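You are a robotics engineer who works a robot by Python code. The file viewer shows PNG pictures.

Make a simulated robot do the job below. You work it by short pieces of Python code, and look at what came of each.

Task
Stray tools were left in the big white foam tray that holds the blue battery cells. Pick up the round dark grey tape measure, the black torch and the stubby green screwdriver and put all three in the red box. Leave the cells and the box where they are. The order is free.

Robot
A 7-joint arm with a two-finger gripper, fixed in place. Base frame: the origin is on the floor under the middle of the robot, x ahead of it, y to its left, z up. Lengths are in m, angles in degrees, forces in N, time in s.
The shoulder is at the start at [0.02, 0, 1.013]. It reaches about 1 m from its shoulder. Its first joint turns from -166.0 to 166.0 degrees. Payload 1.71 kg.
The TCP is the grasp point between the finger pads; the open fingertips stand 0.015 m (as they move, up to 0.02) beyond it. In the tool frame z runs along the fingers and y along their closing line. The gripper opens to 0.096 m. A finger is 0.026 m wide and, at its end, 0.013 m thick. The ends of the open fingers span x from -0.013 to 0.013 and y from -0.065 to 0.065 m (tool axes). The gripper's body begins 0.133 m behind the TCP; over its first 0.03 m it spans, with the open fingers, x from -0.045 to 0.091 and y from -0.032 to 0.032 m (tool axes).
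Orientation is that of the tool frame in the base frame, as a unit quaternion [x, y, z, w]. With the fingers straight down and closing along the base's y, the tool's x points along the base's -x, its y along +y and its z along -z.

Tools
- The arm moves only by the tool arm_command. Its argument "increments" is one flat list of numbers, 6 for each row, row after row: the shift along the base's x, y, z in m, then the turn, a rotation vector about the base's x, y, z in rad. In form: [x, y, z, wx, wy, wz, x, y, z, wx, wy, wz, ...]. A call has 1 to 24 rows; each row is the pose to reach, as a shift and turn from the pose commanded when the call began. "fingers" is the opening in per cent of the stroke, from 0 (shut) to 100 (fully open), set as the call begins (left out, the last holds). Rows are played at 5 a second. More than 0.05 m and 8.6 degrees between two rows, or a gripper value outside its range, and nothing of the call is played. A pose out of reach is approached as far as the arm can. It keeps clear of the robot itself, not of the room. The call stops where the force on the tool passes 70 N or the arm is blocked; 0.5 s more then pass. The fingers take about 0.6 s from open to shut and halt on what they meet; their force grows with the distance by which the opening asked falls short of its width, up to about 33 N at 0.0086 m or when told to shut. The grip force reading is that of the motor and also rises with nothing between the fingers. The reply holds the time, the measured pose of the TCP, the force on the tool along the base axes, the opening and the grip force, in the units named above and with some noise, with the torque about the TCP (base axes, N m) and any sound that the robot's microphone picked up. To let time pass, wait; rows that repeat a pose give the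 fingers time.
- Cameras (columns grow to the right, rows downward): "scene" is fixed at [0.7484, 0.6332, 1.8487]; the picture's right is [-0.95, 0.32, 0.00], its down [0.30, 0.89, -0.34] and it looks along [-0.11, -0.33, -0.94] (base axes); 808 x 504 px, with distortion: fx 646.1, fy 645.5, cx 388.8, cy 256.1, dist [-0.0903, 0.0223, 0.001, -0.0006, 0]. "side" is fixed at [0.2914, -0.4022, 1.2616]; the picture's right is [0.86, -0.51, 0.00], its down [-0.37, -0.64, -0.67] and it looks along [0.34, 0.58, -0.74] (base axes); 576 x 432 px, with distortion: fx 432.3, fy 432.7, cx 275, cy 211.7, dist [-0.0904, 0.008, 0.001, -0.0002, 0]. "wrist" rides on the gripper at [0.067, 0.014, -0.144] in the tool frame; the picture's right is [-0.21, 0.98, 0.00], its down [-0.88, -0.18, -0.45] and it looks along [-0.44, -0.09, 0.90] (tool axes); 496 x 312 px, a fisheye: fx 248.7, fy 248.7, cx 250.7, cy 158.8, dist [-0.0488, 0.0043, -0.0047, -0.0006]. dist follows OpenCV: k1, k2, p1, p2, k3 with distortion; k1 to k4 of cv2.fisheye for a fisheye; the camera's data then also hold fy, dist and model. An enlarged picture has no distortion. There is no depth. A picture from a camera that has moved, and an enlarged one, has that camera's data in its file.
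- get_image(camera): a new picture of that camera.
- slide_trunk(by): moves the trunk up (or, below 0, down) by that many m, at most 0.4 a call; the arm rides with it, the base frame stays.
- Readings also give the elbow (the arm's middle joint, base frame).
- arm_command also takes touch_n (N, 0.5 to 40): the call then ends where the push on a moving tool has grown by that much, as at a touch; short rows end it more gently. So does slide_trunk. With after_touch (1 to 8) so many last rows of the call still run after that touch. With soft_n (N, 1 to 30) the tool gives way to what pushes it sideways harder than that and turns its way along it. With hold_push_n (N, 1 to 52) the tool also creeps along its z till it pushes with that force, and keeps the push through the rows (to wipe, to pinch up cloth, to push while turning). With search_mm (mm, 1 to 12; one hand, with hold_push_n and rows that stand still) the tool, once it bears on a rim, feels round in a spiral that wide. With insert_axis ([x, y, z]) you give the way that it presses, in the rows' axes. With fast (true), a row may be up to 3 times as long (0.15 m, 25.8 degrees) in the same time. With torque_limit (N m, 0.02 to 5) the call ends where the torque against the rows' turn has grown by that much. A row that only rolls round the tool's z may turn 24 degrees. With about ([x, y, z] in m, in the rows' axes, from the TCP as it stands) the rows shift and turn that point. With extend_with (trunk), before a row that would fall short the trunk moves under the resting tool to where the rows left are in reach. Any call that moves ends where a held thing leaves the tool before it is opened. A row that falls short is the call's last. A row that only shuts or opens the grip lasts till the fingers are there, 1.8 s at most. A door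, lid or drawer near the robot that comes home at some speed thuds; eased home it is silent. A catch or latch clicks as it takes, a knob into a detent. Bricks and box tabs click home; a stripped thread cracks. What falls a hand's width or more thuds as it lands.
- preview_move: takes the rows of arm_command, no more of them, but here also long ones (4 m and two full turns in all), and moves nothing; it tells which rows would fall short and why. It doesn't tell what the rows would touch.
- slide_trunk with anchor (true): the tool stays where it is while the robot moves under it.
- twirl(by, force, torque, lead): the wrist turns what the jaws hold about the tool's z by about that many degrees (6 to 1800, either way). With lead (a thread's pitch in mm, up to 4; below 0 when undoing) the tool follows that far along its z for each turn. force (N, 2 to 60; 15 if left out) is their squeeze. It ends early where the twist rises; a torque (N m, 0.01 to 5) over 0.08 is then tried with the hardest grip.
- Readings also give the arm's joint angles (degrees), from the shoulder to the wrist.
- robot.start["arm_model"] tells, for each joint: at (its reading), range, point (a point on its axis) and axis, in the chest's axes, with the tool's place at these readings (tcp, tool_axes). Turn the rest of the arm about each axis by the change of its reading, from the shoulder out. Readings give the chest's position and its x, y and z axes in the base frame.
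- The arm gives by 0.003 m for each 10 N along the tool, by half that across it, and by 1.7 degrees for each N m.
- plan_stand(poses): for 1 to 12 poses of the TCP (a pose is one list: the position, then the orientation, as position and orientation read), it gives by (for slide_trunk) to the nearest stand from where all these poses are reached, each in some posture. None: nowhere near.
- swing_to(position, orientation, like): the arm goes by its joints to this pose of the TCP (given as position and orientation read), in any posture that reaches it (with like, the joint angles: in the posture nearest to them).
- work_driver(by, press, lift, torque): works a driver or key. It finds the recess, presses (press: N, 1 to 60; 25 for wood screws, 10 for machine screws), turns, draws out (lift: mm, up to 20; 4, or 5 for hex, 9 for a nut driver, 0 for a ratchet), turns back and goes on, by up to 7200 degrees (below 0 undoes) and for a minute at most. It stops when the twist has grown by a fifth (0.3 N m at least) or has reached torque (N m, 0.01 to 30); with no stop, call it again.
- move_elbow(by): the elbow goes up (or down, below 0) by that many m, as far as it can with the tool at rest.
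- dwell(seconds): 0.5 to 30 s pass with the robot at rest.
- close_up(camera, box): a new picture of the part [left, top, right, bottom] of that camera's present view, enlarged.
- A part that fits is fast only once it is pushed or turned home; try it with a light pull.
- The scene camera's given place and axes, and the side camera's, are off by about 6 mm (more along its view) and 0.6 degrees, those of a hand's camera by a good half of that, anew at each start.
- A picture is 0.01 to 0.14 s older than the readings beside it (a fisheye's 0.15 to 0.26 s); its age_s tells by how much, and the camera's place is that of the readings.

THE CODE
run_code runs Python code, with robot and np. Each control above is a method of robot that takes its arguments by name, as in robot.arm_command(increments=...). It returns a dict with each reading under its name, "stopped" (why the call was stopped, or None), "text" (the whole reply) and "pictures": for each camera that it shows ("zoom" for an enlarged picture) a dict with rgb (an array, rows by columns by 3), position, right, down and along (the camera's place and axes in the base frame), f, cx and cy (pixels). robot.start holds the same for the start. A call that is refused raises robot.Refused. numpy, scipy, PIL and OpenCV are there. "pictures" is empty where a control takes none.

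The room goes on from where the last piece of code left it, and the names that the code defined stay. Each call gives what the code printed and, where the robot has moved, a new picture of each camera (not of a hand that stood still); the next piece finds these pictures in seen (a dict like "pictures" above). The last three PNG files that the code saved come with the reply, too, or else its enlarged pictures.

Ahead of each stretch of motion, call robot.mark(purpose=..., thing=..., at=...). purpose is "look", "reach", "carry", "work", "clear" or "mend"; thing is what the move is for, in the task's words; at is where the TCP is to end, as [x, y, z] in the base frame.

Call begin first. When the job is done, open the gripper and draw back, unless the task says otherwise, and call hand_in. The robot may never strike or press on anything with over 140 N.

Request:
begin()

```text
The code runs in /workdir/runs/start0.
time_s: 0.0
position: [0.5306, 0.0699, 0.9255]
orientation: [0.0, 1.0, 0.001, -0.001]
ft_force: [0.3, 0.2, 0.2]
moment: [-0.03, 0.01, 0.07]
grip_width: 0.096
grasp_force: 0.1
joint angles: [-15.5, 24.8, -9.9, 102.3, 5.2, 52.4, 3.4]
elbow: [0.2172, 0.0502, 1.365]
trunk travel left (down, up): [-0.092, 0.293]
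chest position: [0.0174, -0.0001, 1.0133]
chest axes: [[0.9999, -0.0002, -0.0166], [0.0002, 1.0, 0.0], [0.0166, 0.0, 0.9999]]
at 0 s; pictures: scene, wrist, side
```

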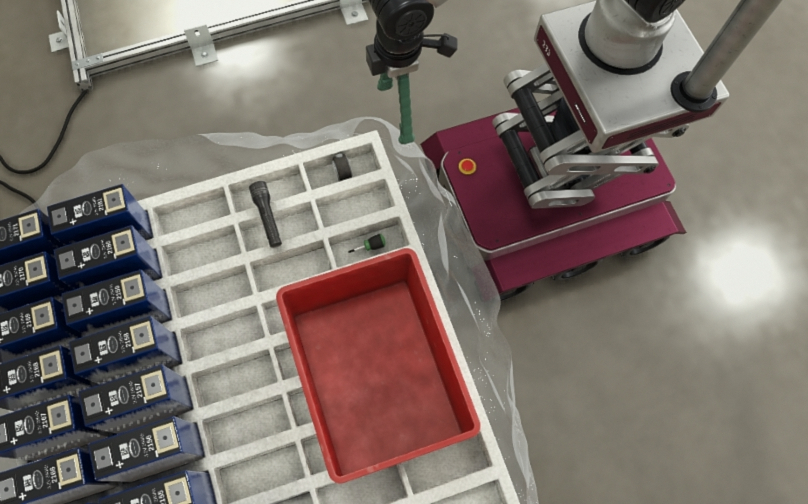

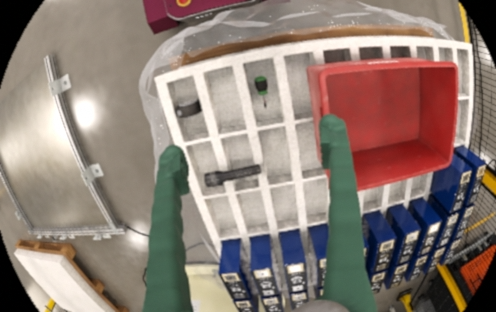

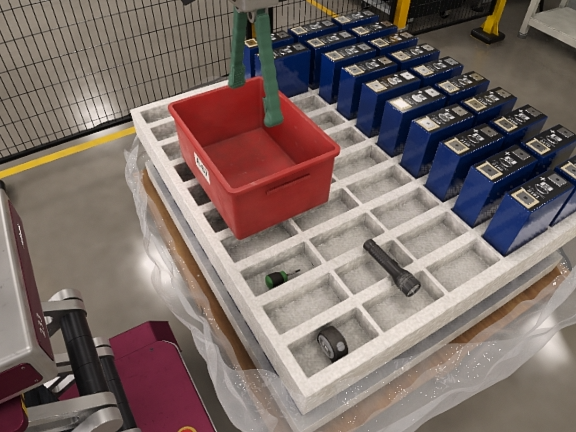

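```python
print({k:(v if k not in('pictures','text') else None) for k,v in robot.start.items()})
for c,p in robot.start['pictures'].items():
    print(c,{k:v for k,v in p.items() if k!='rgb'})
z1=robot.close_up(camera='scene',box=[300,130,400,205])
z2=robot.close_up(camera='side',box=[285,305,381,377])
z3=robot.close_up(camera='wrist',box=[150,60,290,200])
for z in (z1,z2,z3):
    print(z['text']); p=z['pictures']['zoom']; print({k:(v if k!='rgb' else v.shape) for k,v in p.items()})
```

```text
{'stopped': None, 'text': None, 'time_s': 0.0, 'position': [0.5306, 0.0699, 0.9255], 'orientation': [0.0, 1.0, 0.001, -0.001], 'ft_force': [0.3, 0.2, 0.2], 'moment': [-0.03, 0.01, 0.07], 'grip_width': 0.096, 'grasp_force': 0.1, 'joint angles': [-15.5, 24.8, -9.9, 102.3, 5.2, 52.4, 3.4], 'elbow': [0.2172, 0.0502, 1.365], 'trunk travel left (down, up)': [-0.092, 0.293], 'chest position': [0.0174, -0.0001, 1.0133], 'chest axes': [[0.9999, -0.0002, -0.0166], [0.0002, 1.0, 0.0], [0.0166, 0.0, 0.9999]], 'pictures': None, 'arm_model': {'at': [-15.54, 24.84, -9.92, 102.3, 5.2, 52.43, 3.4], 'range': [[-164.0, 164.0], [-84.0, 118.0], [-147.0, 147.0], [2.0, 147.0], [-164.0, 164.0], [-115.0, 115.0], [-172.0, 172.0]], 'point': [[0.006, 0.0, -0.1689], [0.0031, 0.0, 0.0005], [0.0502, 0.0136, 0.1109], [0.1952, 0.0481, 0.3531], [0.3049, 0.0581, 0.3211], [0.4907, 0.0691, 0.1871], [0.493, 0.0692, 0.1171]], 'axis': [[0.0166, 0.0, -0.9999], [-0.2679, 0.9634, -0.0044], [0.3896, 0.1125, 0.9141], [-0.1122, 0.9909, -0.0742], [0.8101, 0.0479, -0.5843], [-0.0596, 0.9982, -0.0007], [0.0318, 0.0012, -0.9995]], 'slides': [False, False, False, False, False, False, False], 'tcp': [0.4989, 0.0694, -0.0698], 'tool_axes': [[-0.9995, -0.0003, -0.0318], [-0.0003, 1.0, 0.0012], [0.0318, 0.0012, -0.9995]]}}
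scene {'position': array([0.7484, 0.6332, 1.8487]), 'right': array([-0.9483,  0.3173,  0.    ]), 'down': array([ 0.2981,  0.8909, -0.3428]), 'along': array([-0.1088, -0.3251, -0.9394]), 'f': 646.1, 'cx': 388.8, 'cy': 256.1, 'fy': 645.5, 'dist': array([-0.0903,  0.0223,  0.001 , -0.0006,  0.    ]), 'model': 'radial', 'age_s': 0.04}
wrist {'position': array([0.4636, 0.0825, 1.0702]), 'right': array([0.2052, 0.9787, 0.0012]), 'down': array([ 0.8774, -0.1845,  0.443 ]), 'along': array([ 0.4337, -0.0898, -0.8965]), 'f': 248.7, 'cx': 250.7, 'cy': 158.8, 'fy': 248.7, 'dist': array([-0.0488,  0.0043, -0.0047, -0.0006]), 'model': 'fisheye', 'age_s': 0.228}
side {'position': array([ 0.2914, -0.4022,  1.2616]), 'right': array([ 0.862 , -0.5069,  0.    ]), 'down': array([-0.3746, -0.637 , -0.6737]), 'along': array([ 0.3415,  0.5807, -0.739 ]), 'f': 432.3, 'cx': 275.0, 'cy': 211.7, 'fy': 432.7, 'dist': array([-0.0904,  0.008 ,  0.001 , -0.0002,  0.    ]), 'model': 'radial', 'age_s': 0.035}
6.68 times; it has an f, cx and cy of its own
{'position': array([0.7484, 0.6332, 1.8487]), 'right': array([-0.9483,  0.3173,  0.    ]), 'down': array([ 0.2981,  0.8909, -0.3428]), 'along': array([-0.1088, -0.3251, -0.9394]), 'f': 4319.1, 'cx': 664.6, 'cy': 848.7, 'age_s': 0.04, 'rgb': (507, 808, 3)}
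5.84 times; it has an f, cx and cy of its own
{'position': array([ 0.2914, -0.4022,  1.2616]), 'right': array([ 0.862 , -0.5069,  0.    ]), 'down': array([-0.3746, -0.637 , -0.6737]), 'along': array([ 0.3415,  0.5807, -0.739 ]), 'f': 2523.0, 'cx': -56.4, 'cy': -545.9, 'age_s': 0.035, 'rgb': (435, 576, 3)}
3.14 times; it has an f, cx and cy of its own
{'position': array([0.4636, 0.0825, 1.0702]), 'right': array([0.2052, 0.9787, 0.0012]), 'down': array([ 0.8774, -0.1845,  0.443 ]), 'along': array([ 0.4337, -0.0898, -0.8965]), 'f': 781.7, 'cx': 362.6, 'cy': 355.8, 'age_s': 0.228, 'rgb': (496, 496, 3)}
at 0 s; pictures: 002_zoom.png, 003_zoom.png, 004_zoom.png
```

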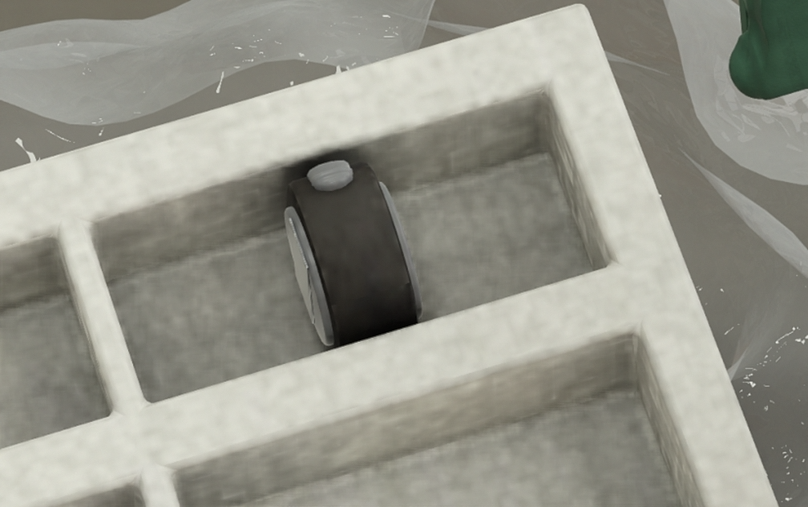

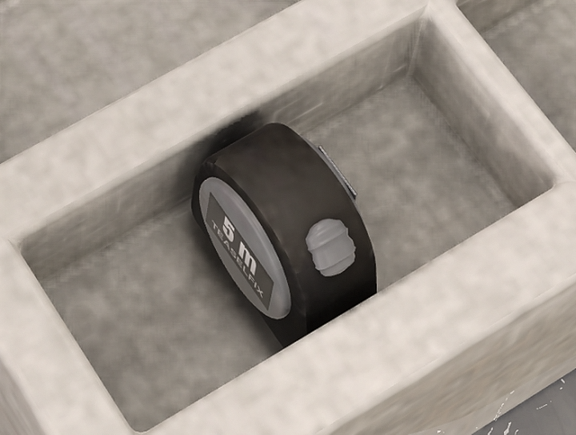

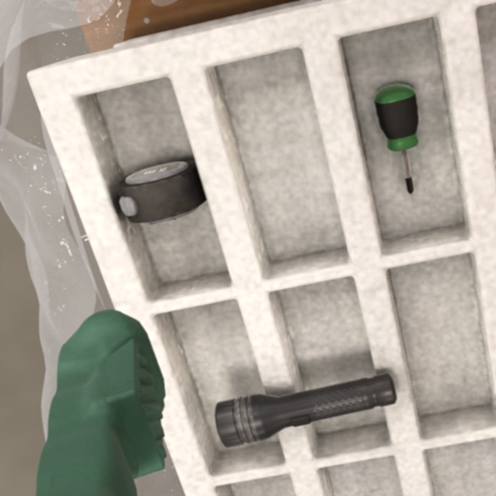

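```python
Z={}
Z['t_sc']=z1['pictures']['zoom'];Z['t_si']=z2['pictures']['zoom'];Z['w0']=z3['pictures']['zoom']
def cu(name,cam,box):
    z=robot.close_up(camera=cam,box=box); Z[name]=z['pictures']['zoom']; return Z[name]
cu('s_sc','scene',[320,205,420,280]);cu('s_si','side',[230,240,326,312]);cu('s_w','wrist',[230,55,300,125]);
```

```text
at 0 s; pictures: 005_zoom.png, 006_zoom.png, 007_zoom.png
```

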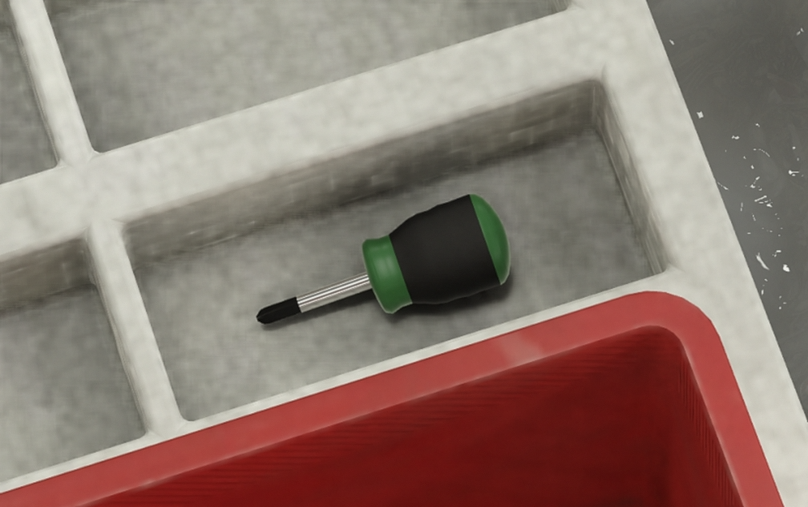

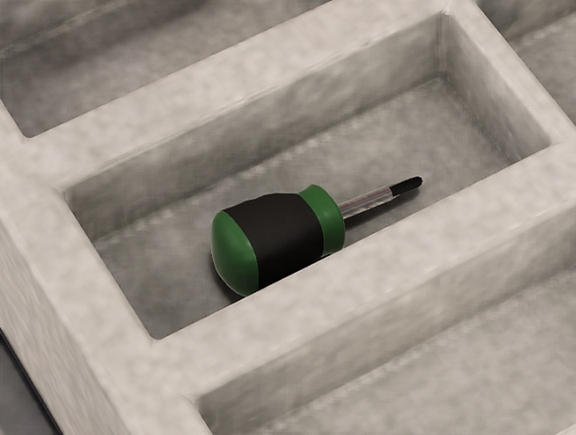

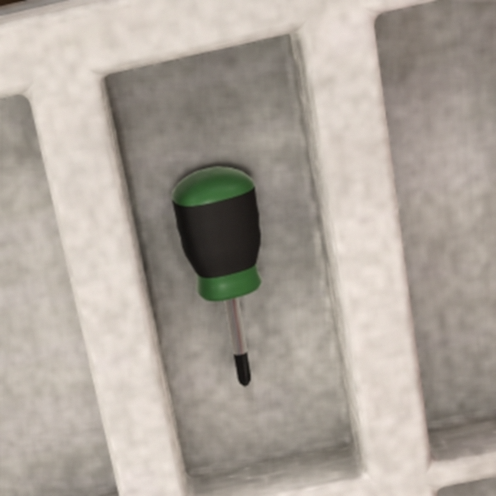

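```python
cu('f_sc','scene',[210,170,330,255]);cu('f_si','side',[340,228,446,308]);cu('f_w','wrist',[195,140,275,215]);
```

```text
at 0 s; pictures: 008_zoom.png, 009_zoom.png, 010_zoom.png
```

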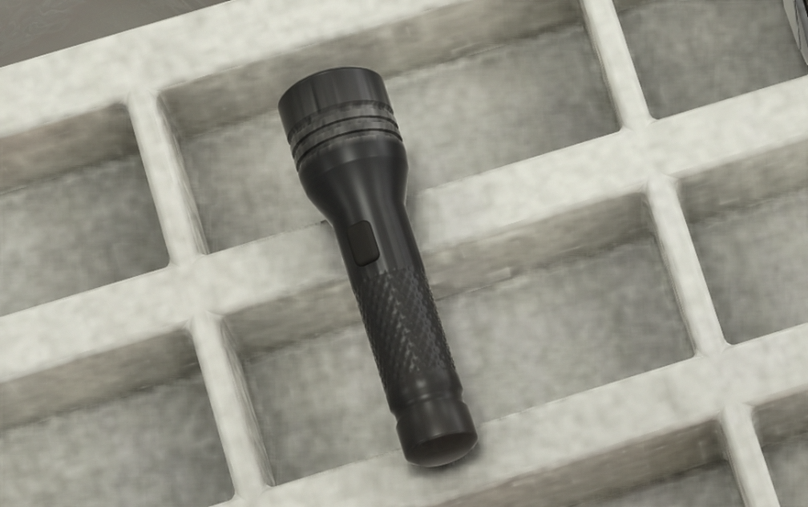

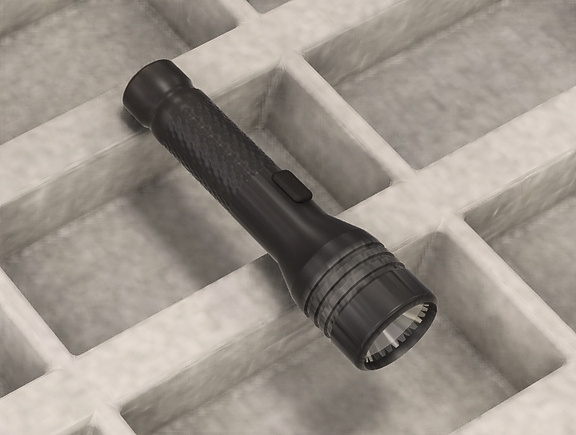

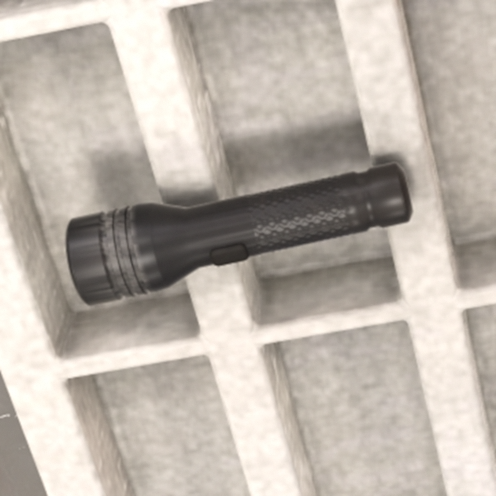

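```python
cu('b_sc','scene',[250,235,510,495]);cu('b_si','side',[150,70,360,245]);cu('g_si','side',[190,0,330,135]);
```

```text
at 0 s; pictures: 011_zoom.png, 012_zoom.png, 013_zoom.png
```

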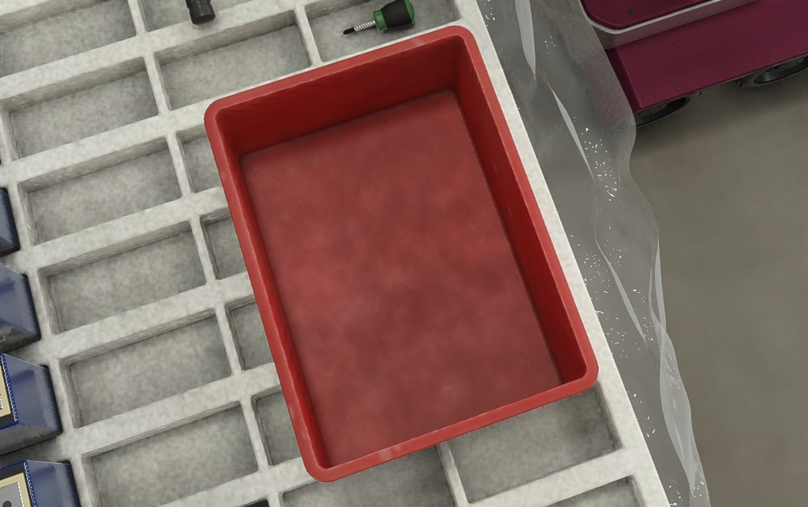

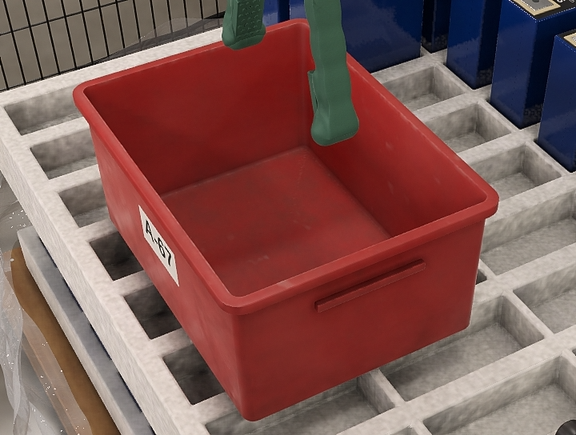

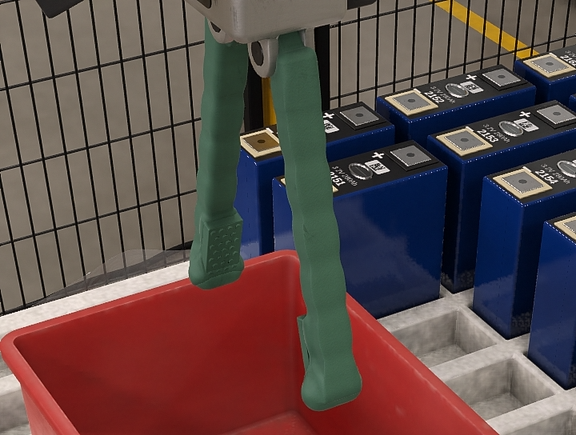

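```python
def ray(n,u,v):
    p=Z[n] if isinstance(n,str) else n
    d=p['along']+p['right']*(u-p['cx'])/p['f']+p['down']*(v-p['cy'])/p['f']
    return np.array(p['position']),d/np.linalg.norm(d)
def tri(*obs):
    A=np.zeros((3,3));b=np.zeros(3);R=[ray(*o) for o in obs]
    for o,d in R:
        M=np.eye(3)-np.outer(d,d);A+=M;b+=M@o
    x=np.linalg.solve(A,b)
    return x.round(4),[round(float(np.linalg.norm(np.cross(x-o,d))),4) for o,d in R]
def onz(n,u,v,z):
    o,d=ray(n,u,v);return (o+d*(z-o[2])/d[2]).round(4)
def proj(n,x):
    p=Z[n] if isinstance(n,str) else n
    d=np.array(x)-p['position'];w=d@p['along']
    return np.array([p['cx']+p['f']*(d@p['right'])/w,p['cy']+p['f']*(d@p['down'])/w])
OBS={
'tape button':[('t_sc',330,175),('t_si',331,247),('w0',128,206)],
'tpocket -x+y':[('t_sc',614,265),('t_si',16,243),('w0',171,76)],
'tpocket -x-y':[('t_sc',550,87),('t_si',138,435),('w0',75,97)],
'tpocket +x+y':[('t_sc',147,404),('t_si',428,4),('w0',232,283)],
'tpocket +x-y':[('t_sc',90,223),('t_si',560,183),('w0',149,301)],
'sd tip':[('s_sc',257,318),('s_si',422,181),('s_w',245,386)],
'sd black':[('s_sc',299,306),('s_si',390,191),('s_w',241,353)],
'spocket -x-y':[('s_sc',602,77),('s_si',156,341),('s_w',103,75)],
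'spocket -x+y':[('s_sc',668,271),('s_si',62,191),('s_w',297,32)],
'spocket +x-y':[('s_sc',122,224),('s_si',556,142),('w0',383,256)],
'spocket +x+y':[('s_sc',186,422),('s_si',447,10),('w0',470,238)],
'torch button':[('f_sc',362,242),('f_si',292,185),('f_w',229,254)],
}
for k,o in OBS.items():
    print(k,tri(*o),'|',tri(o[0],o[1])[0],tri(o[1],o[2])[0],tri(o[0],o[2])[0])
print('box')
for a,b in [((468,27),(234,309)),((206,106),(499,201)),((318,481),(305,18)),((599,378),(73,88))]:
    print(tri(('b_sc',*a),('b_si',*b)))
```

```text
tape button (array([ 0.6054, -0.1433,  0.4321]), [0.013, 0.0061, 0.0091]) | [ 0.61   -0.1423  0.4335] [ 0.5962 -0.141   0.442 ] [ 0.6099 -0.1666  0.386 ]
tpocket -x+y (array([ 0.5154, -0.0808,  0.4202]), [0.0131, 0.005, 0.0091]) | [ 0.52   -0.0809  0.4211] [ 0.5081 -0.079   0.4267] [ 0.5157 -0.0949  0.3869]
tpocket -x-y (array([ 0.5148, -0.1595,  0.4213]), [0.013, 0.0052, 0.0091]) | [ 0.5196 -0.159   0.4216] [ 0.5074 -0.1571  0.429 ] [ 0.5143 -0.1859  0.3681]
tpocket +x+y (array([ 0.6958, -0.0808,  0.4198]), [0.0126, 0.0057, 0.0114]) | [ 0.7012 -0.0793  0.4235] [ 0.6845 -0.0794  0.4325] [ 0.7024 -0.0979  0.3805]
tpocket +x-y (array([ 0.6959, -0.1605,  0.4157]), [0.0121, 0.0059, 0.0089]) | [ 0.7001 -0.1594  0.4186] [ 0.6861 -0.1576  0.4254] [ 0.7032 -0.1807  0.3776]
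sd tip (array([0.6575, 0.088 , 0.378 ]), [0.0119, 0.0049, 0.0086]) | [0.6615 0.088  0.3808] [0.6489 0.0879 0.3869] [0.6607 0.083  0.3605]
sd black (array([0.642 , 0.089 , 0.3808]), [0.0117, 0.0046, 0.0088]) | [0.6462 0.0891 0.3834] [0.6335 0.0886 0.3901] [0.6448 0.084  0.3627]
spocket -x-y (array([0.515 , 0.0548, 0.4217]), [0.0123, 0.0038, 0.0091]) | [0.5196 0.0543 0.4226] [0.5083 0.0555 0.4275] [0.5157 0.0503 0.407 ]
spocket -x+y (array([0.516 , 0.1317, 0.4215]), [0.013, 0.0044, 0.0096]) | [0.5209 0.1318 0.4223] [0.5083 0.1305 0.4309] [0.5168 0.1283 0.4074]
spocket +x-y (array([0.6959, 0.0541, 0.4186]), [0.0105, 0.0044, 0.0082]) | [0.6996 0.0542 0.4219] [0.6876 0.0543 0.4265] [0.6995 0.0483 0.4007]
spocket +x+y (array([0.6954, 0.1317, 0.4185]), [0.011, 0.0049, 0.0083]) | [0.6992 0.132  0.4218] [0.686  0.1302 0.4289] [0.6989 0.1275 0.4025]
torch button (array([ 0.8242, -0.0483,  0.4531]), [0.0106, 0.0062, 0.0078]) | [ 0.8272 -0.047   0.4573] [ 0.8126 -0.0471  0.4631] [ 0.8322 -0.0588  0.431 ]
box
(array([0.5474, 0.2049, 0.603 ]), [0.0041, 0.0041])
(array([0.8355, 0.2042, 0.6055]), [0.0063, 0.0063])
(array([0.8346, 0.5933, 0.6054]), [0.0028, 0.0028])
(array([0.547 , 0.59  , 0.6076]), [0.0046, 0.0046])
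at 0 s; pictures: none, as the robot has not moved
```

```python
from scipy.spatial.transform import Rotation as Rot
R0=Rot.from_quat([0,1,0,0])
def ori(yaw,lean=0,leanx=0):
    # yaw about base z, then lean so that the fingers point outward (+x)
    return Rot.from_rotvec([np.radians(leanx),0,0])*Rot.from_rotvec([0,-np.radians(lean),0])*Rot.from_rotvec([0,0,np.radians(yaw)])*R0
def pose(p,R): return list(map(float,p))+list(map(float,R.as_quat()))
print(ori(90,20).as_matrix().round(2))
for name,p,R in [('tape',[0.6,-0.12,0.41],ori(90)),('tape-',[0.6,-0.12,0.41],ori(-90)),('sd',[0.585,0.09,0.39],ori(0))]+[('torch%d'%l,[0.81,-0.01,0.44],ori(90,l)) for l in (0,10,20,25,30,35,40)]+[('box',[0.65,0.35,0.45],ori(90)),('box2',[0.62,0.3,0.45],ori(0))]:
    r=robot.plan_stand(poses=[pose(p,R)]); print(name,r['text'])
```

```text
[[-0.   -0.94  0.34]
 [-1.    0.   -0.  ]
 [-0.   -0.34 -0.94]]
tape by: 0.0
tape- by: 0.0
sd by: 0.0
torch0 by: None
torch10 by: None
torch20 by: None
torch25 by: None
torch30 by: None
torch35 by: None
torch40 by: None
box by: None
box2 by: None
at 0 s; pictures: scene, wrist, side
```

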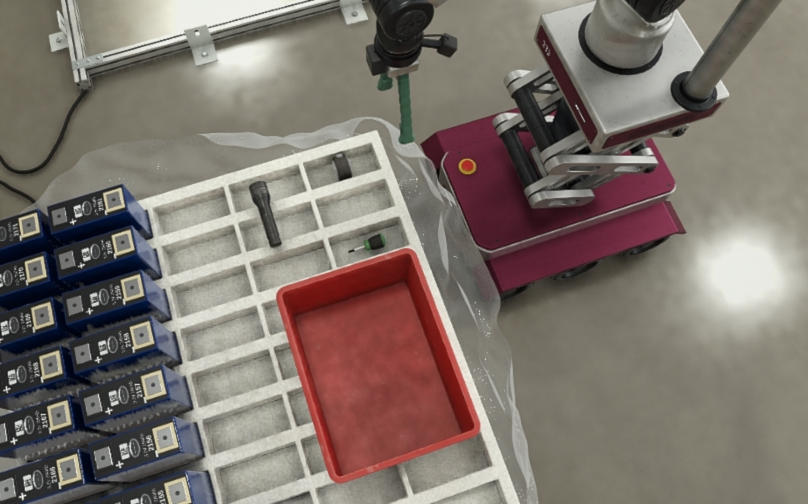

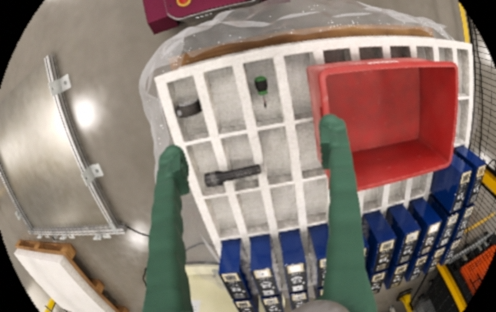

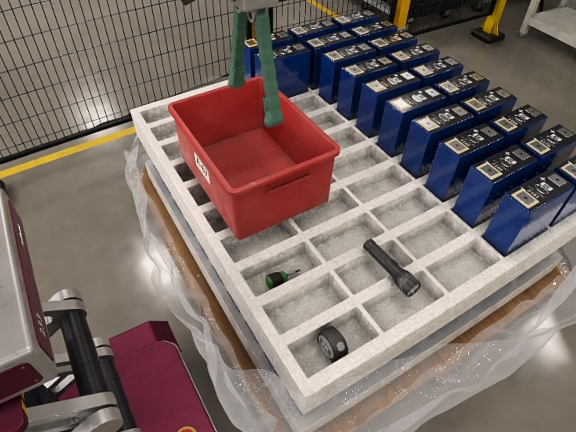

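```python
cu('g_sc','scene',[330,55,470,155]);cu('g_w','wrist',[140,95,360,250]);cu('g_si2','side',[205,55,305,130]);
```

```text
at 0 s; pictures: 027_zoom.png, 028_zoom.png, 029_zoom.png
```

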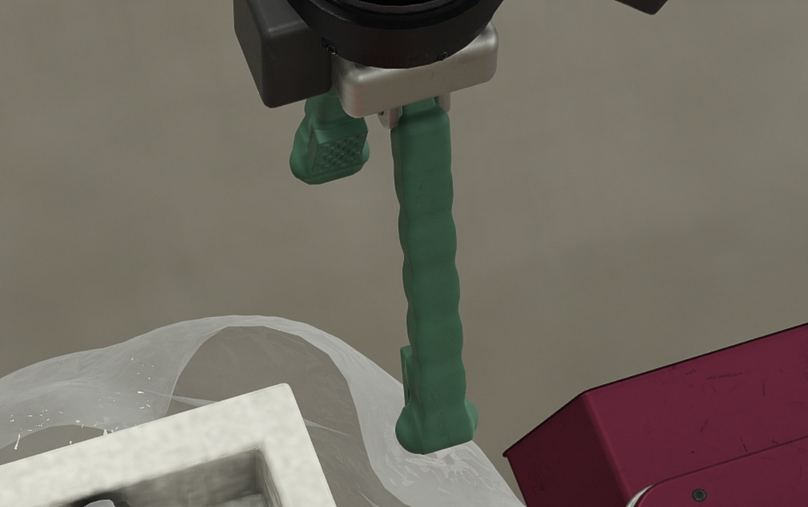

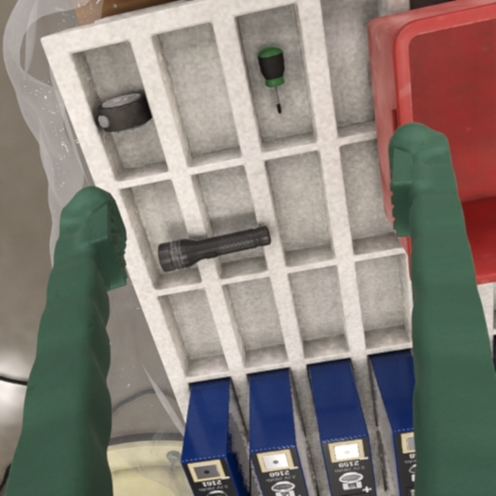

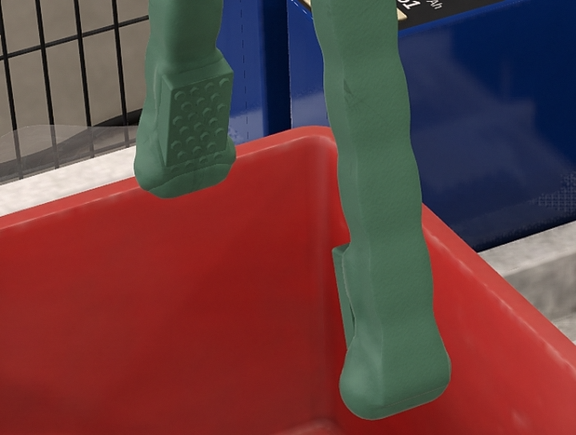

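```python
P=np.array(robot.start['position']);Q=Rot.from_quat(robot.start['orientation'])
def inc(p,R,P0=None,Q0=None):
    P0=P if P0 is None else P0;Q0=Q if Q0 is None else Q0
    return list(map(float,np.array(p)-P0))+list(map(float,(R*Q0.inv()).as_rotvec()))
for name,p,R in [('tape',[0.6,-0.12,0.41],ori(90)),('sd',[0.585,0.09,0.39],ori(0))]+[('torch%d'%l,[0.81,-0.01,0.44],ori(90,l)) for l in (0,20,30,40,50)]+[('box',[0.65,0.35,0.45],ori(90)),('box2',[0.62,0.3,0.45],ori(0))]:
    r=robot.preview_move(increments=inc(p,R)); print(name,r['text'],'\n')
```

```text
tape every row is in reach 

sd every row is in reach 

torch0 would fall short: row 1 (row 1: the arm is stretched; short by 0.14 m and 22.0 degrees; no clear posture reaches the last pose from here; with extend_with the robot looks for a place from which the rows are in reach) 

torch20 would fall short: row 1 (row 1: the arm is stretched; short by 0.042 m and 7.0 degrees; no clear posture reaches the last pose from here; with extend_with the robot looks for a place from which the rows are in reach) 

torch30 every row is in reach 

torch40 every row is in reach 

torch50 every row is in reach 

box would fall short: row 1 (row 1: the arm is stretched; short by 0.051 m and 8.0 degrees; no clear posture reaches the last pose from here; it does with the tool turned by [21.0, -21.0, 0.0] degrees about the base axes; with extend_with the robot looks for a place from which the rows are in reach) 

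box2 every row is in reach
at 0 s; pictures: scene, wrist, side
```

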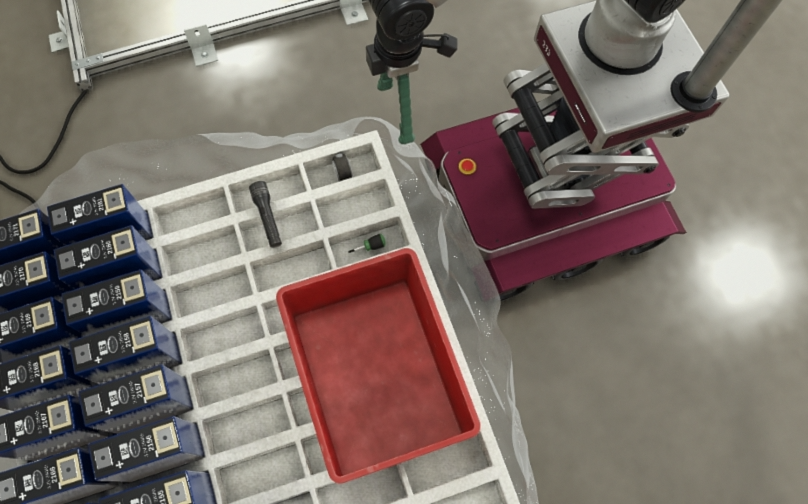

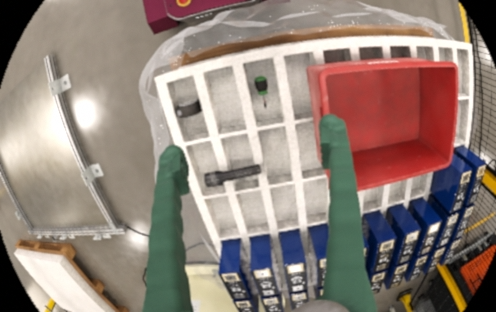

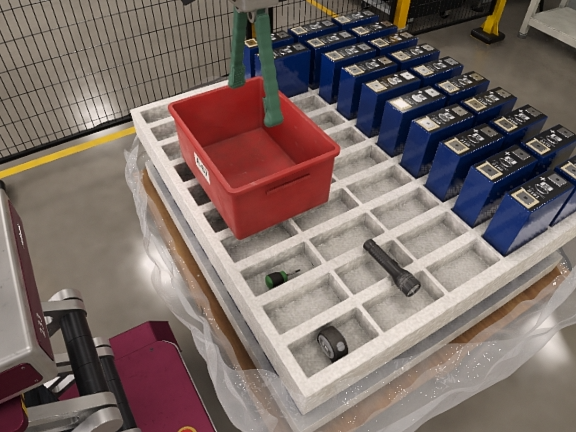

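```python
from scipy.optimize import least_squares
def camof(n): 
    p=Z[n]
    if np.allclose(p['position'],[0.7484,0.6332,1.8487],atol=1e-3): return 0
    if np.allclose(p['position'],[0.2914,-0.4022,1.2616],atol=1e-3): return 1
    return 2
CAL=np.zeros((3,6)); VIEW={}; VCAL={}
def corr(n,cal=None,vcal=None):
    cal=CAL if cal is None else cal; vcal=VCAL if vcal is None else vcal
    p=dict(Z[n]);c=cal[camof(n)].copy()
    if camof(n)==2 and n in vcal: c=c+vcal[n]
    M=np.stack([p['right'],p['down'],p['along']],1)
    U,_,Vt=np.linalg.svd(M);M=U@Vt
    p['position']=p['position']+M@c[:3]
    M=M@Rot.from_rotvec(c[3:]).as_matrix()
    p['right'],p['down'],p['along']=M.T
    return p
KNOWN=[('g_sc',338,151,P+np.array([0,-0.048,0]),0.002),('g_si2',199,126,P+np.array([0,0.048,0]),0.002)]
OBS['box1']=[('b_sc',468,28),('b_si',234,308)]
OBS['fp a']=[('f_sc',207,255),('f_si',442,226),('f_w',200,338)]
OBS['fp b']=[('f_sc',221,316),('f_si',413,171),('f_w',254,327)]
OBS['fp c']=[('f_sc',274,486),('f_si',281,60),('f_w',403,299)]
OBS['fp d']=[('f_sc',159,91),('f_si',570,372),('f_w',56,359)]
del OBS['box1']
PLANE=[k for k in OBS if 'pocket' in k or k.startswith('fp')]
def bundle():
    global CAL,VCAL,PTS
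    names=list(OBS);views=sorted({o[0] for k in names for o in OBS[k] if camof(o[0])==2})
    allv=sorted({o[0] for k in names for o in OBS[k]}|{k[0] for k in KNOWN})
    x0=np.concatenate([np.zeros(18+6*len(views)),[0.42]]+[tri(*OBS[k])[0] for k in names])
    nv=18+6*len(views)
    def f(x):
        cal=x[:18].reshape(3,6);vc={v:x[18+6*i:24+6*i] for i,v in enumerate(views)};z0=x[nv];pts=x[nv+1:].reshape(-1,3)
        C={n:corr(n,cal,vc) for n in allv}
        s=np.array([.004,.004,.007,.007,.007,.007]);r=[cal[0]/s,cal[1]/s,cal[2]/(s*.55)]
        for v in views:r.append(vc[v]/np.array([.0004]*3+[.0012]*3))
        for k,X in zip(names,pts):
            for n,u,v in OBS[k]: r.append((proj(C[n],X)-[u,v])/2.0)
            if k in PLANE:r.append([(X[2]-z0)/0.0007])
        for n,u,v,X,sg in KNOWN:
            r.append((proj(C[n],X)-[u,v])/C[n]['f']*np.linalg.norm(X-C[n]['position'])/sg)
        return np.concatenate(r)
    s=least_squares(f,x0,x_scale=0.001,loss='soft_l1',f_scale=2)
    x=s.x;CAL=x[:18].reshape(3,6);VCAL={v:x[18+6*i:24+6*i] for i,v in enumerate(views)}
    PTS=dict(zip(names,x[nv+1:].reshape(-1,3)))
    sd=np.sqrt(np.diag(np.linalg.inv(s.jac.T@s.jac)))
    print('rms',np.sqrt(np.mean(s.fun**2)).round(2),'z0',x[nv].round(4),sd[nv].round(4));print(CAL.round(4))
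    for i,k in enumerate(names):print(k,PTS[k].round(4),sd[nv+1+3*i:nv+4+3*i].round(4),[np.linalg.norm(proj(corr(n),PTS[k])-[u,v]).round(1).item() for n,u,v in OBS[k]])
bundle()
```

```text
rms 0.91 z0 0.4201 0.0049
[[ 0.0019 -0.0016 -0.0029 -0.0009  0.0128  0.0032]
 [ 0.0001  0.0013  0.0023 -0.0043 -0.0055 -0.0005]
 [ 0.0006 -0.0002  0.0018  0.002   0.0011  0.0003]]
tape button [ 0.5951 -0.1402  0.434 ] [0.0021 0.0025 0.0049] [1.7, 1.8, 0.7]
tpocket -x+y [ 0.5057 -0.0786  0.4199] [0.002  0.0023 0.0049] [0.0, 0.5, 1.0]
tpocket -x-y [ 0.5052 -0.1567  0.4205] [0.002  0.0025 0.0049] [1.8, 1.4, 0.7]
tpocket +x+y [ 0.6861 -0.0779  0.4208] [0.0024 0.0024 0.0049] [2.0, 4.1, 3.9]
tpocket +x-y [ 0.6844 -0.1571  0.4199] [0.0025 0.0026 0.0049] [1.1, 1.0, 0.9]
sd tip [0.6473 0.0898 0.3781] [0.0023 0.0022 0.0054] [0.8, 1.7, 0.9]
sd black [0.6319 0.091  0.3805] [0.0023 0.0022 0.0053] [0.1, 0.5, 0.6]
spocket -x-y [0.5056 0.0569 0.4199] [0.002  0.0021 0.0049] [1.0, 1.8, 1.6]
spocket -x+y [0.5067 0.1339 0.4196] [0.002  0.0021 0.0049] [3.1, 0.9, 2.2]
spocket +x-y [0.6851 0.0558 0.42  ] [0.0024 0.0022 0.0049] [1.2, 1.2, 1.1]
spocket +x+y [0.6851 0.1336 0.4197] [0.0024 0.0022 0.0049] [1.3, 1.8, 0.8]
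torch button [ 0.8115 -0.0458  0.4566] [0.0029 0.0024 0.0047] [2.8, 2.2, 0.7]
fp a [ 0.8763 -0.0794  0.4202] [0.0033 0.0026 0.0049] [2.5, 0.5, 3.0]
fp b [ 0.8782 -0.051   0.4205] [0.0034 0.0026 0.0049] [3.6, 14.7, 2.1]
fp c [0.8758 0.0277 0.4204] [0.0033 0.0024 0.0049] [1.7, 2.1, 0.5]
fp d [ 0.8753 -0.1584  0.4192] [0.0033 0.003  0.005 ] [2.1, 8.7, 1.5]
at 0 s; pictures: none, as the robot has not moved
```

```python
from PIL import Image,ImageDraw
def onp(n,u,v,ax,val):
    o,d=ray(corr(n),u,v);return (o+d*(val-o[ax])/d[ax]).round(4)
def ctri(*obs): return tri(*[(corr(n),u,v) for n,u,v in obs])
print('tape -x face',ctri(('t_si',244,247),('w0',157,172)))
print('tape +x face',onp('t_sc',307,276,1,-0.119))
print('floor corner',onp('t_si',412,76,1,-0.0785),onp('s_si',438,76,1,0.1337),onp('t_sc',546,153,1,-0.157),onp('s_sc',596,126,1,0.0565))
print('sd butt',ctri(('s_sc',508,236),('s_w',212,168)),'neck',ctri(('s_sc',370,283),('s_si',338,212),('s_w',232,296)))
# silhouette-based cylinder fits
def fitcyl(obs,p0,d0,r0):
    d0=np.array(d0,float);a=np.cross(d0,[0,0,1.]);b=np.array([0,0,1.])
    def un(x):
        d=d0+a*x[2]+b*x[3];return np.array(p0)+a*x[0]+b*x[1],d/np.linalg.norm(d),x[4]
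    def f(x):
        p,d,r=un(x);o_=[]
        for n,u,v in obs:
            o,e=ray(corr(n),u,v);m=np.cross(d,e);o_.append((abs((p-o)@m)/np.linalg.norm(m)-r)*1000)
        return np.r_[o_,x[2]*2,x[3]*2]
    s=least_squares(f,[0,0,0,0,r0]);p,d,r=un(s.x);print(p.round(4),d.round(3),round(r,4),s.fun.round(1));return p,d,r
TP,TD,TR=fitcyl([('f_sc',352,288),('f_sc',422,262),('f_sc',387,400),('f_sc',459,378),('f_si',160,143),('f_si',207,95),('f_si',262,247),('f_si',270,158),('f_w',250,195),('f_w',262,253),('f_w',340,175),('f_w',352,233)],[0.802,-0.01,0.437],[0,1,0],0.0145)
SP,SD,SR=fitcyl([('s_sc',466,196),('s_sc',497,288),('s_si',238,205),('s_w',173,205),('s_w',257,195)],[0.57,0.094,0.39],[1,0,0],0.018)
print('torch ends',onp('f_sc',440,455,2,0.437),onp('f_sc',330,90,2,0.44),onp('f_w',410,192,2,0.437),onp('f_w',74,262,2,0.44))
for a,b in [((468,27),(234,309)),((206,106),(499,201)),((318,481),(305,18)),((599,378),(73,88))]:
    print('box',ctri(('b_sc',*a),('b_si',*b)))
for a in [(454,90),(241,155),(563,384)]: print('box floor',onp('b_sc',*a,2,0.425))
print('box floor far',onp('b_si',305,147,2,0.425),'outer bottom',onp('b_si',247,421,2,0.42),onp('b_si',468,327,2,0.42))
```

```text
tape -x face (array([ 0.5776, -0.1162,  0.408 ]), [0.0001, 0.0001])
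tape +x face [ 0.6134 -0.119   0.4036]
floor corner [ 0.6869 -0.0785  0.3689] [0.6827 0.1337 0.3747] [ 0.5069 -0.157   0.3716] [0.5062 0.0565 0.3746]
sd butt (array([0.5524, 0.0926, 0.3882]), [0.0004, 0.0004]) neck (array([0.6061, 0.0915, 0.3839]), [0.001, 0.0009, 0.0001])
[ 0.8074 -0.01    0.4362] [-0.009  0.999 -0.052] 0.0147 [ 0.   0.2  0.   0.2  0.7 -0.1  0.5 -0.3 -0.9  0.3 -0.7  0.  -0.  -0.1]
[0.57   0.0916 0.3881] [ 1.     0.017 -0.026] 0.0175 [ 0.  -0.  -0.  -0.   0.1 -0.  -0.1]
torch ends [0.8082 0.043  0.437 ] [ 0.8079 -0.1245  0.44  ] [0.8065 0.0439 0.437 ] [ 0.8093 -0.1248  0.44  ]
box (array([0.5349, 0.2069, 0.5993]), [0.0028, 0.0028])
box (array([0.8225, 0.2047, 0.6016]), [0.0012, 0.0012])
box (array([0.8239, 0.5963, 0.598 ]), [0.001, 0.001])
box (array([0.5354, 0.5949, 0.6008]), [0.0008, 0.0008])
box floor [0.546  0.2199 0.425 ]
box floor [0.8115 0.2151 0.425 ]
box floor [0.5453 0.5829 0.425 ]
box floor far [0.8119 0.5824 0.425 ] outer bottom [0.5448 0.2219 0.42  ] [0.8124 0.2166 0.42  ]
at 0 s; pictures: none, as the robot has not moved
```

```python
from scipy.spatial.transform import Slerp
def upd(r):
    global P,Q,LAST
    LAST=r;P=np.array(r['position']);Q=Rot.from_quat(r['orientation']);return r
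robot.mark(purpose='reach',thing='black torch',at=[0.805,-0.015,0.441])
r=upd(robot.slide_trunk(by=-0.09));print(r['text'])
def rad(p,yaw,lean,az):
    return Rot.from_rotvec([0,0,np.radians(az)])*ori(yaw,lean)
for name,p,R in [('torch%d'%l,[0.805,-0.015,0.441],ori(-90,l)) for l in (15,20,24,28)]+[('tbox%d'%l,[0.70,0.385,0.448],rad(0,-90,l,30)) for l in (14,18,22,26)]+[('tape',[0.61,0.385,0.465],ori(-90,0,12)),('sdbox',[0.655,0.275,0.447],ori(-20))]:
    r=robot.preview_move(increments=inc(p,R)); print(name,r['text'][:130])
```

```text
time_s: 1.7
position: [0.5284, 0.0697, 0.8363]
orientation: [0.0, 1.0, 0.001, -0.001]
ft_force: [-0.3, -0.7, -0.3]
moment: [-0.02, 0.02, -0.02]
grip_width: 0.096
grasp_force: 0.2
joint angles: [-15.4, 25.0, -9.8, 102.0, 5.2, 52.6, 3.4]
elbow: [0.2202, 0.045, 1.2726]
trunk travel left (down, up): [-0.002, 0.383]
chest position: [0.0147, 0.0002, 0.9242]
chest axes: [[0.9999, -0.0002, -0.0167], [0.0002, 1.0, -0.0001], [0.0167, 0.0001, 0.9999]]
torch15 would fall short: row 1 (row 1: the arm is stretched; short by 0.016 m and 3.0 degrees; no clear posture reaches the last pose fro
torch20 every row is in reach
torch24 every row is in reach
torch28 every row is in reach
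tbox14 would fall short: row 1 (row 1: the arm is stretched; short by 0.013 m and 1.0 degrees; no clear posture reaches the last pose fro
tbox18 every row is in reach
tbox22 every row is in reach
tbox26 every row is in reach
tape every row is in reach
sdbox every row is in reach
at 2 s; pictures: scene, wrist, side
```

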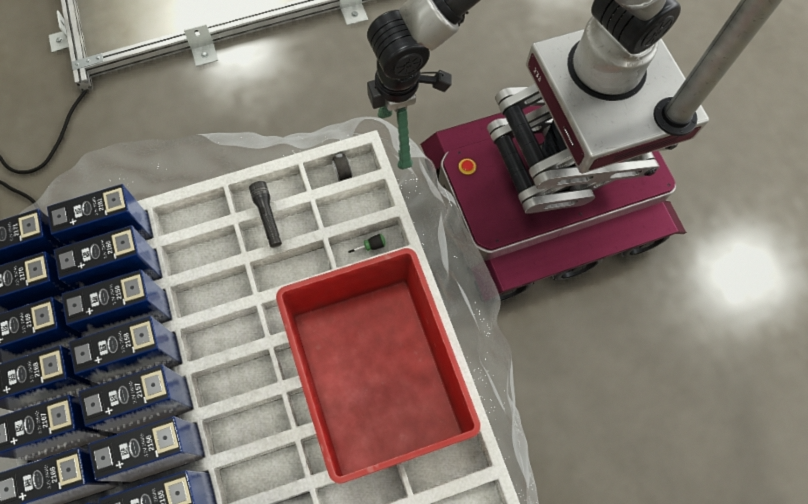

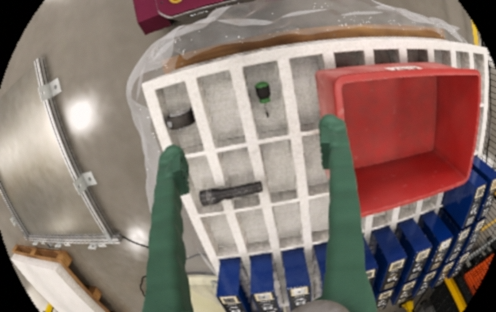

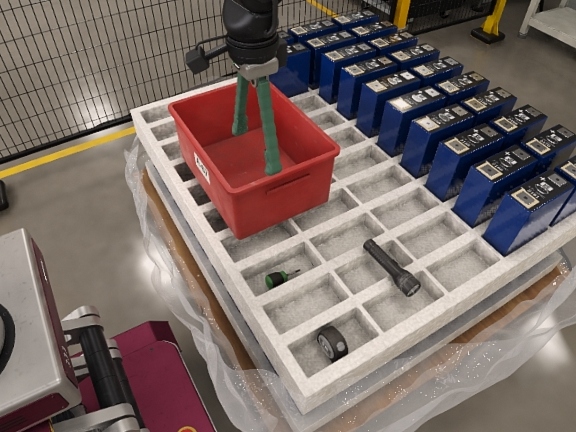

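```python
from math import comb
def path(pts,blend=0.05,N=600):
    pts=[np.array(p,float) for p in pts];out=[pts[0]]
    for i in range(1,len(pts)-1):
        a,b,c=pts[i-1:i+2];la=np.linalg.norm(b-a);lc=np.linalg.norm(c-b)
        bl=blend[i-1] if np.ndim(blend) else blend
        s=b+(a-b)/la*min(bl,la*(0.5 if i>1 else 0.9));e=b+(c-b)/lc*min(bl,lc*(0.5 if i<len(pts)-2 else 0.9))
        out+=[(1-t)**2*s+2*t*(1-t)*b+t*t*e for t in np.linspace(0,1,30)]
    out.append(pts[-1]);out=np.array(out)
    s=np.r_[0,np.cumsum(np.linalg.norm(np.diff(out,axis=0),axis=1))]
    return out,s
def ease(t,a=0.22):
    v=1/(1-a);return np.where(t<a,v*t*t/(2*a),np.where(t>1-a,1-v*(1-t)**2/(2*a),v*(t-a/2)))
def plan(pts,R,n,blend=0.06,turn=(0,1)):
    o,s=path([P]+list(pts),blend);u=ease(np.arange(1,n+1)/n)
    ps=np.stack([np.interp(u*s[-1],s,o[:,k]) for k in range(3)],1)
    w=np.clip((u-turn[0])/(turn[1]-turn[0]),0,1)
    if turn!=(0,1): w=ease(w,0.12)
    Rs=Slerp([0,1],Rot.concatenate([Q,R]))(w)
    st=np.linalg.norm(np.diff(np.vstack([P,ps]),axis=0),axis=1).max();an=np.degrees((R*Q.inv()).magnitude())*np.diff(np.r_[0,w]).max()
    print('len %.3f max step %.3f max turn %.1f'%(s[-1],st,an))
    global PS,RS;PS,RS=ps,Rs
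    return sum([inc(p,Rs[i]) for i,p in enumerate(ps)],[])
def show(r): print({k:r[k] for k in ('stopped','position','orientation','ft_force','moment','grip_width','grasp_force','joint angles') if k in r}); print([l for l in r['text'].split('\n') if l.split(':')[0] not in r])
def run(rows,check=True,**kw):
    if check:
        t=robot.preview_move(increments=rows)['text']
        if 'every row is in reach' not in t: raise Exception(t)
    r=upd(robot.arm_command(increments=rows,**kw));show(r);return r
cu('w1','wrist',[140,60,300,220]);
RT=ori(-90,24);aT=RT.apply([0,0,1]);GT=np.array([0.8074,-0.015,0.4365])-0.004*aT
pre=GT-0.065*aT
rows=plan([pre-0.10*aT,pre],RT,17,blend=0.09,turn=(0,0.95))
robot.mark(purpose='reach',thing='black torch',at=GT.tolist())
r=run(rows,fingers=62)
cu('w2','wrist',[150,50,350,250]);cu('g2_sc','scene',[210,150,330,255]);cu('g2_si','side',[330,190,446,308]);
```

```text
len 0.432 max step 0.033 max turn 8.3
{'stopped': None, 'position': [0.7808, -0.0146, 0.5], 'orientation': [0.692, 0.692, 0.144, 0.145], 'ft_force': [0.4, 0.5, -0.7], 'moment': [0.01, -0.01, 0.01], 'grip_width': 0.0595, 'grasp_force': 0.0, 'joint angles': [-7.2, 77.4, -16.9, 64.3, 45.3, 19.0, 56.4]}
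[]
at 6 s; pictures: scene, wrist, side, 055_zoom.png, 056_zoom.png, 057_zoom.png
```

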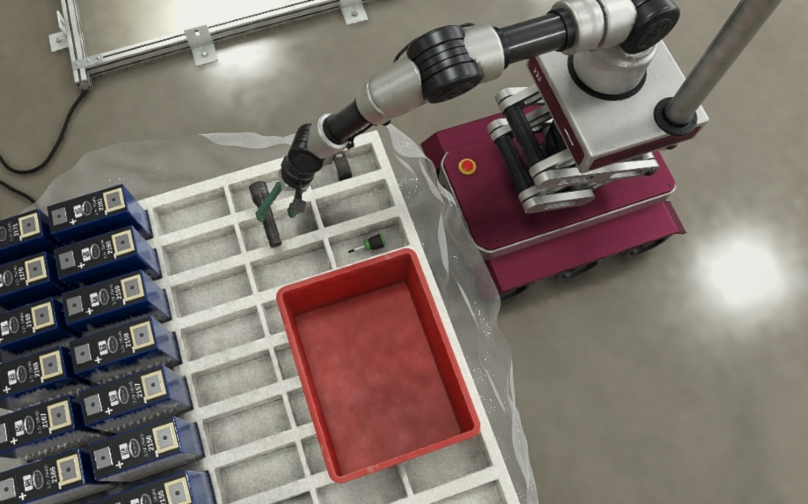

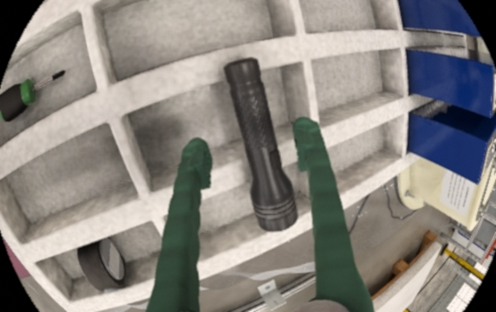

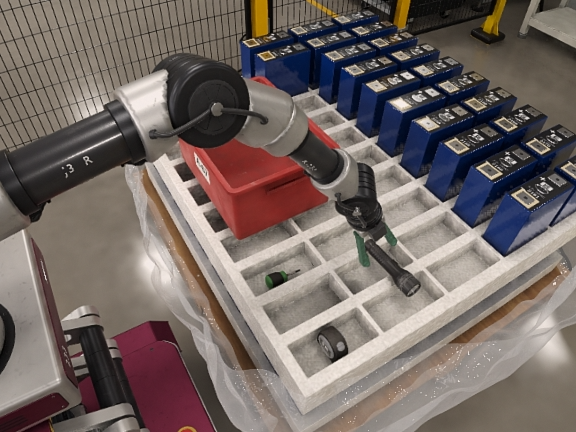

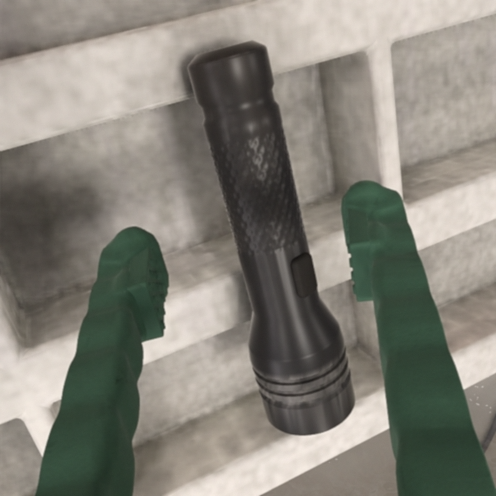

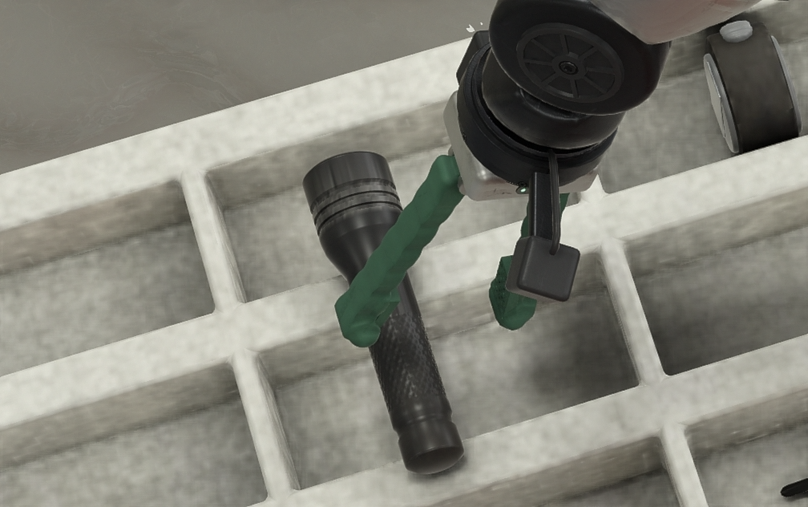

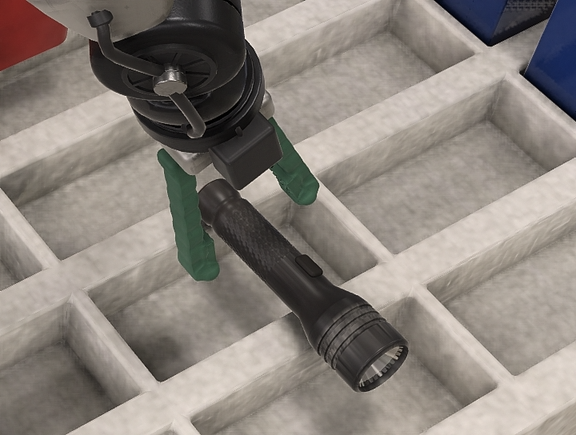

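```python
cu('w2s','wrist',[0,30,130,140]);cu('w2t','wrist',[25,200,200,312])
for n in ('w2','w2s','w2t'):
    im=Image.fromarray(Z[n]['rgb']).resize((Z[n]['rgb'].shape[1]*2,Z[n]['rgb'].shape[0]*2),Image.BICUBIC);d=ImageDraw.Draw(im)
    for k,X in PTS.items():
        u,v=proj(corr(n),X)
        if 0<u<im.width/2 and 0<v<im.height/2:
            print(n,k,round(u,1),round(v,1));d.ellipse([2*u-3,2*v-3,2*u+4,2*v+4],outline='red')
    im.save('ov_%s.png'%n)
```

```text
w2 tpocket +x+y 5.4 409.5
w2 torch button 287.6 268.9
w2 fp a 374.8 259.8
w2 fp b 372.5 208.8
w2 fp c 349.0 44.3
w2 fp d 386.1 377.5
w2s sd tip 260.0 396.1
w2s sd black 231.6 398.6
w2s spocket +x-y 325.8 432.3
w2s spocket +x+y 249.5 289.8
w2t tape button 344.5 129.5
w2t tpocket -x+y 162.2 129.1
w2t tpocket -x-y 240.8 183.7
w2t tpocket +x+y 422.8 21.9
w2t tpocket +x-y 452.1 80.2
at 6 s; pictures: ov_w2.png, ov_w2s.png, ov_w2t.png
```

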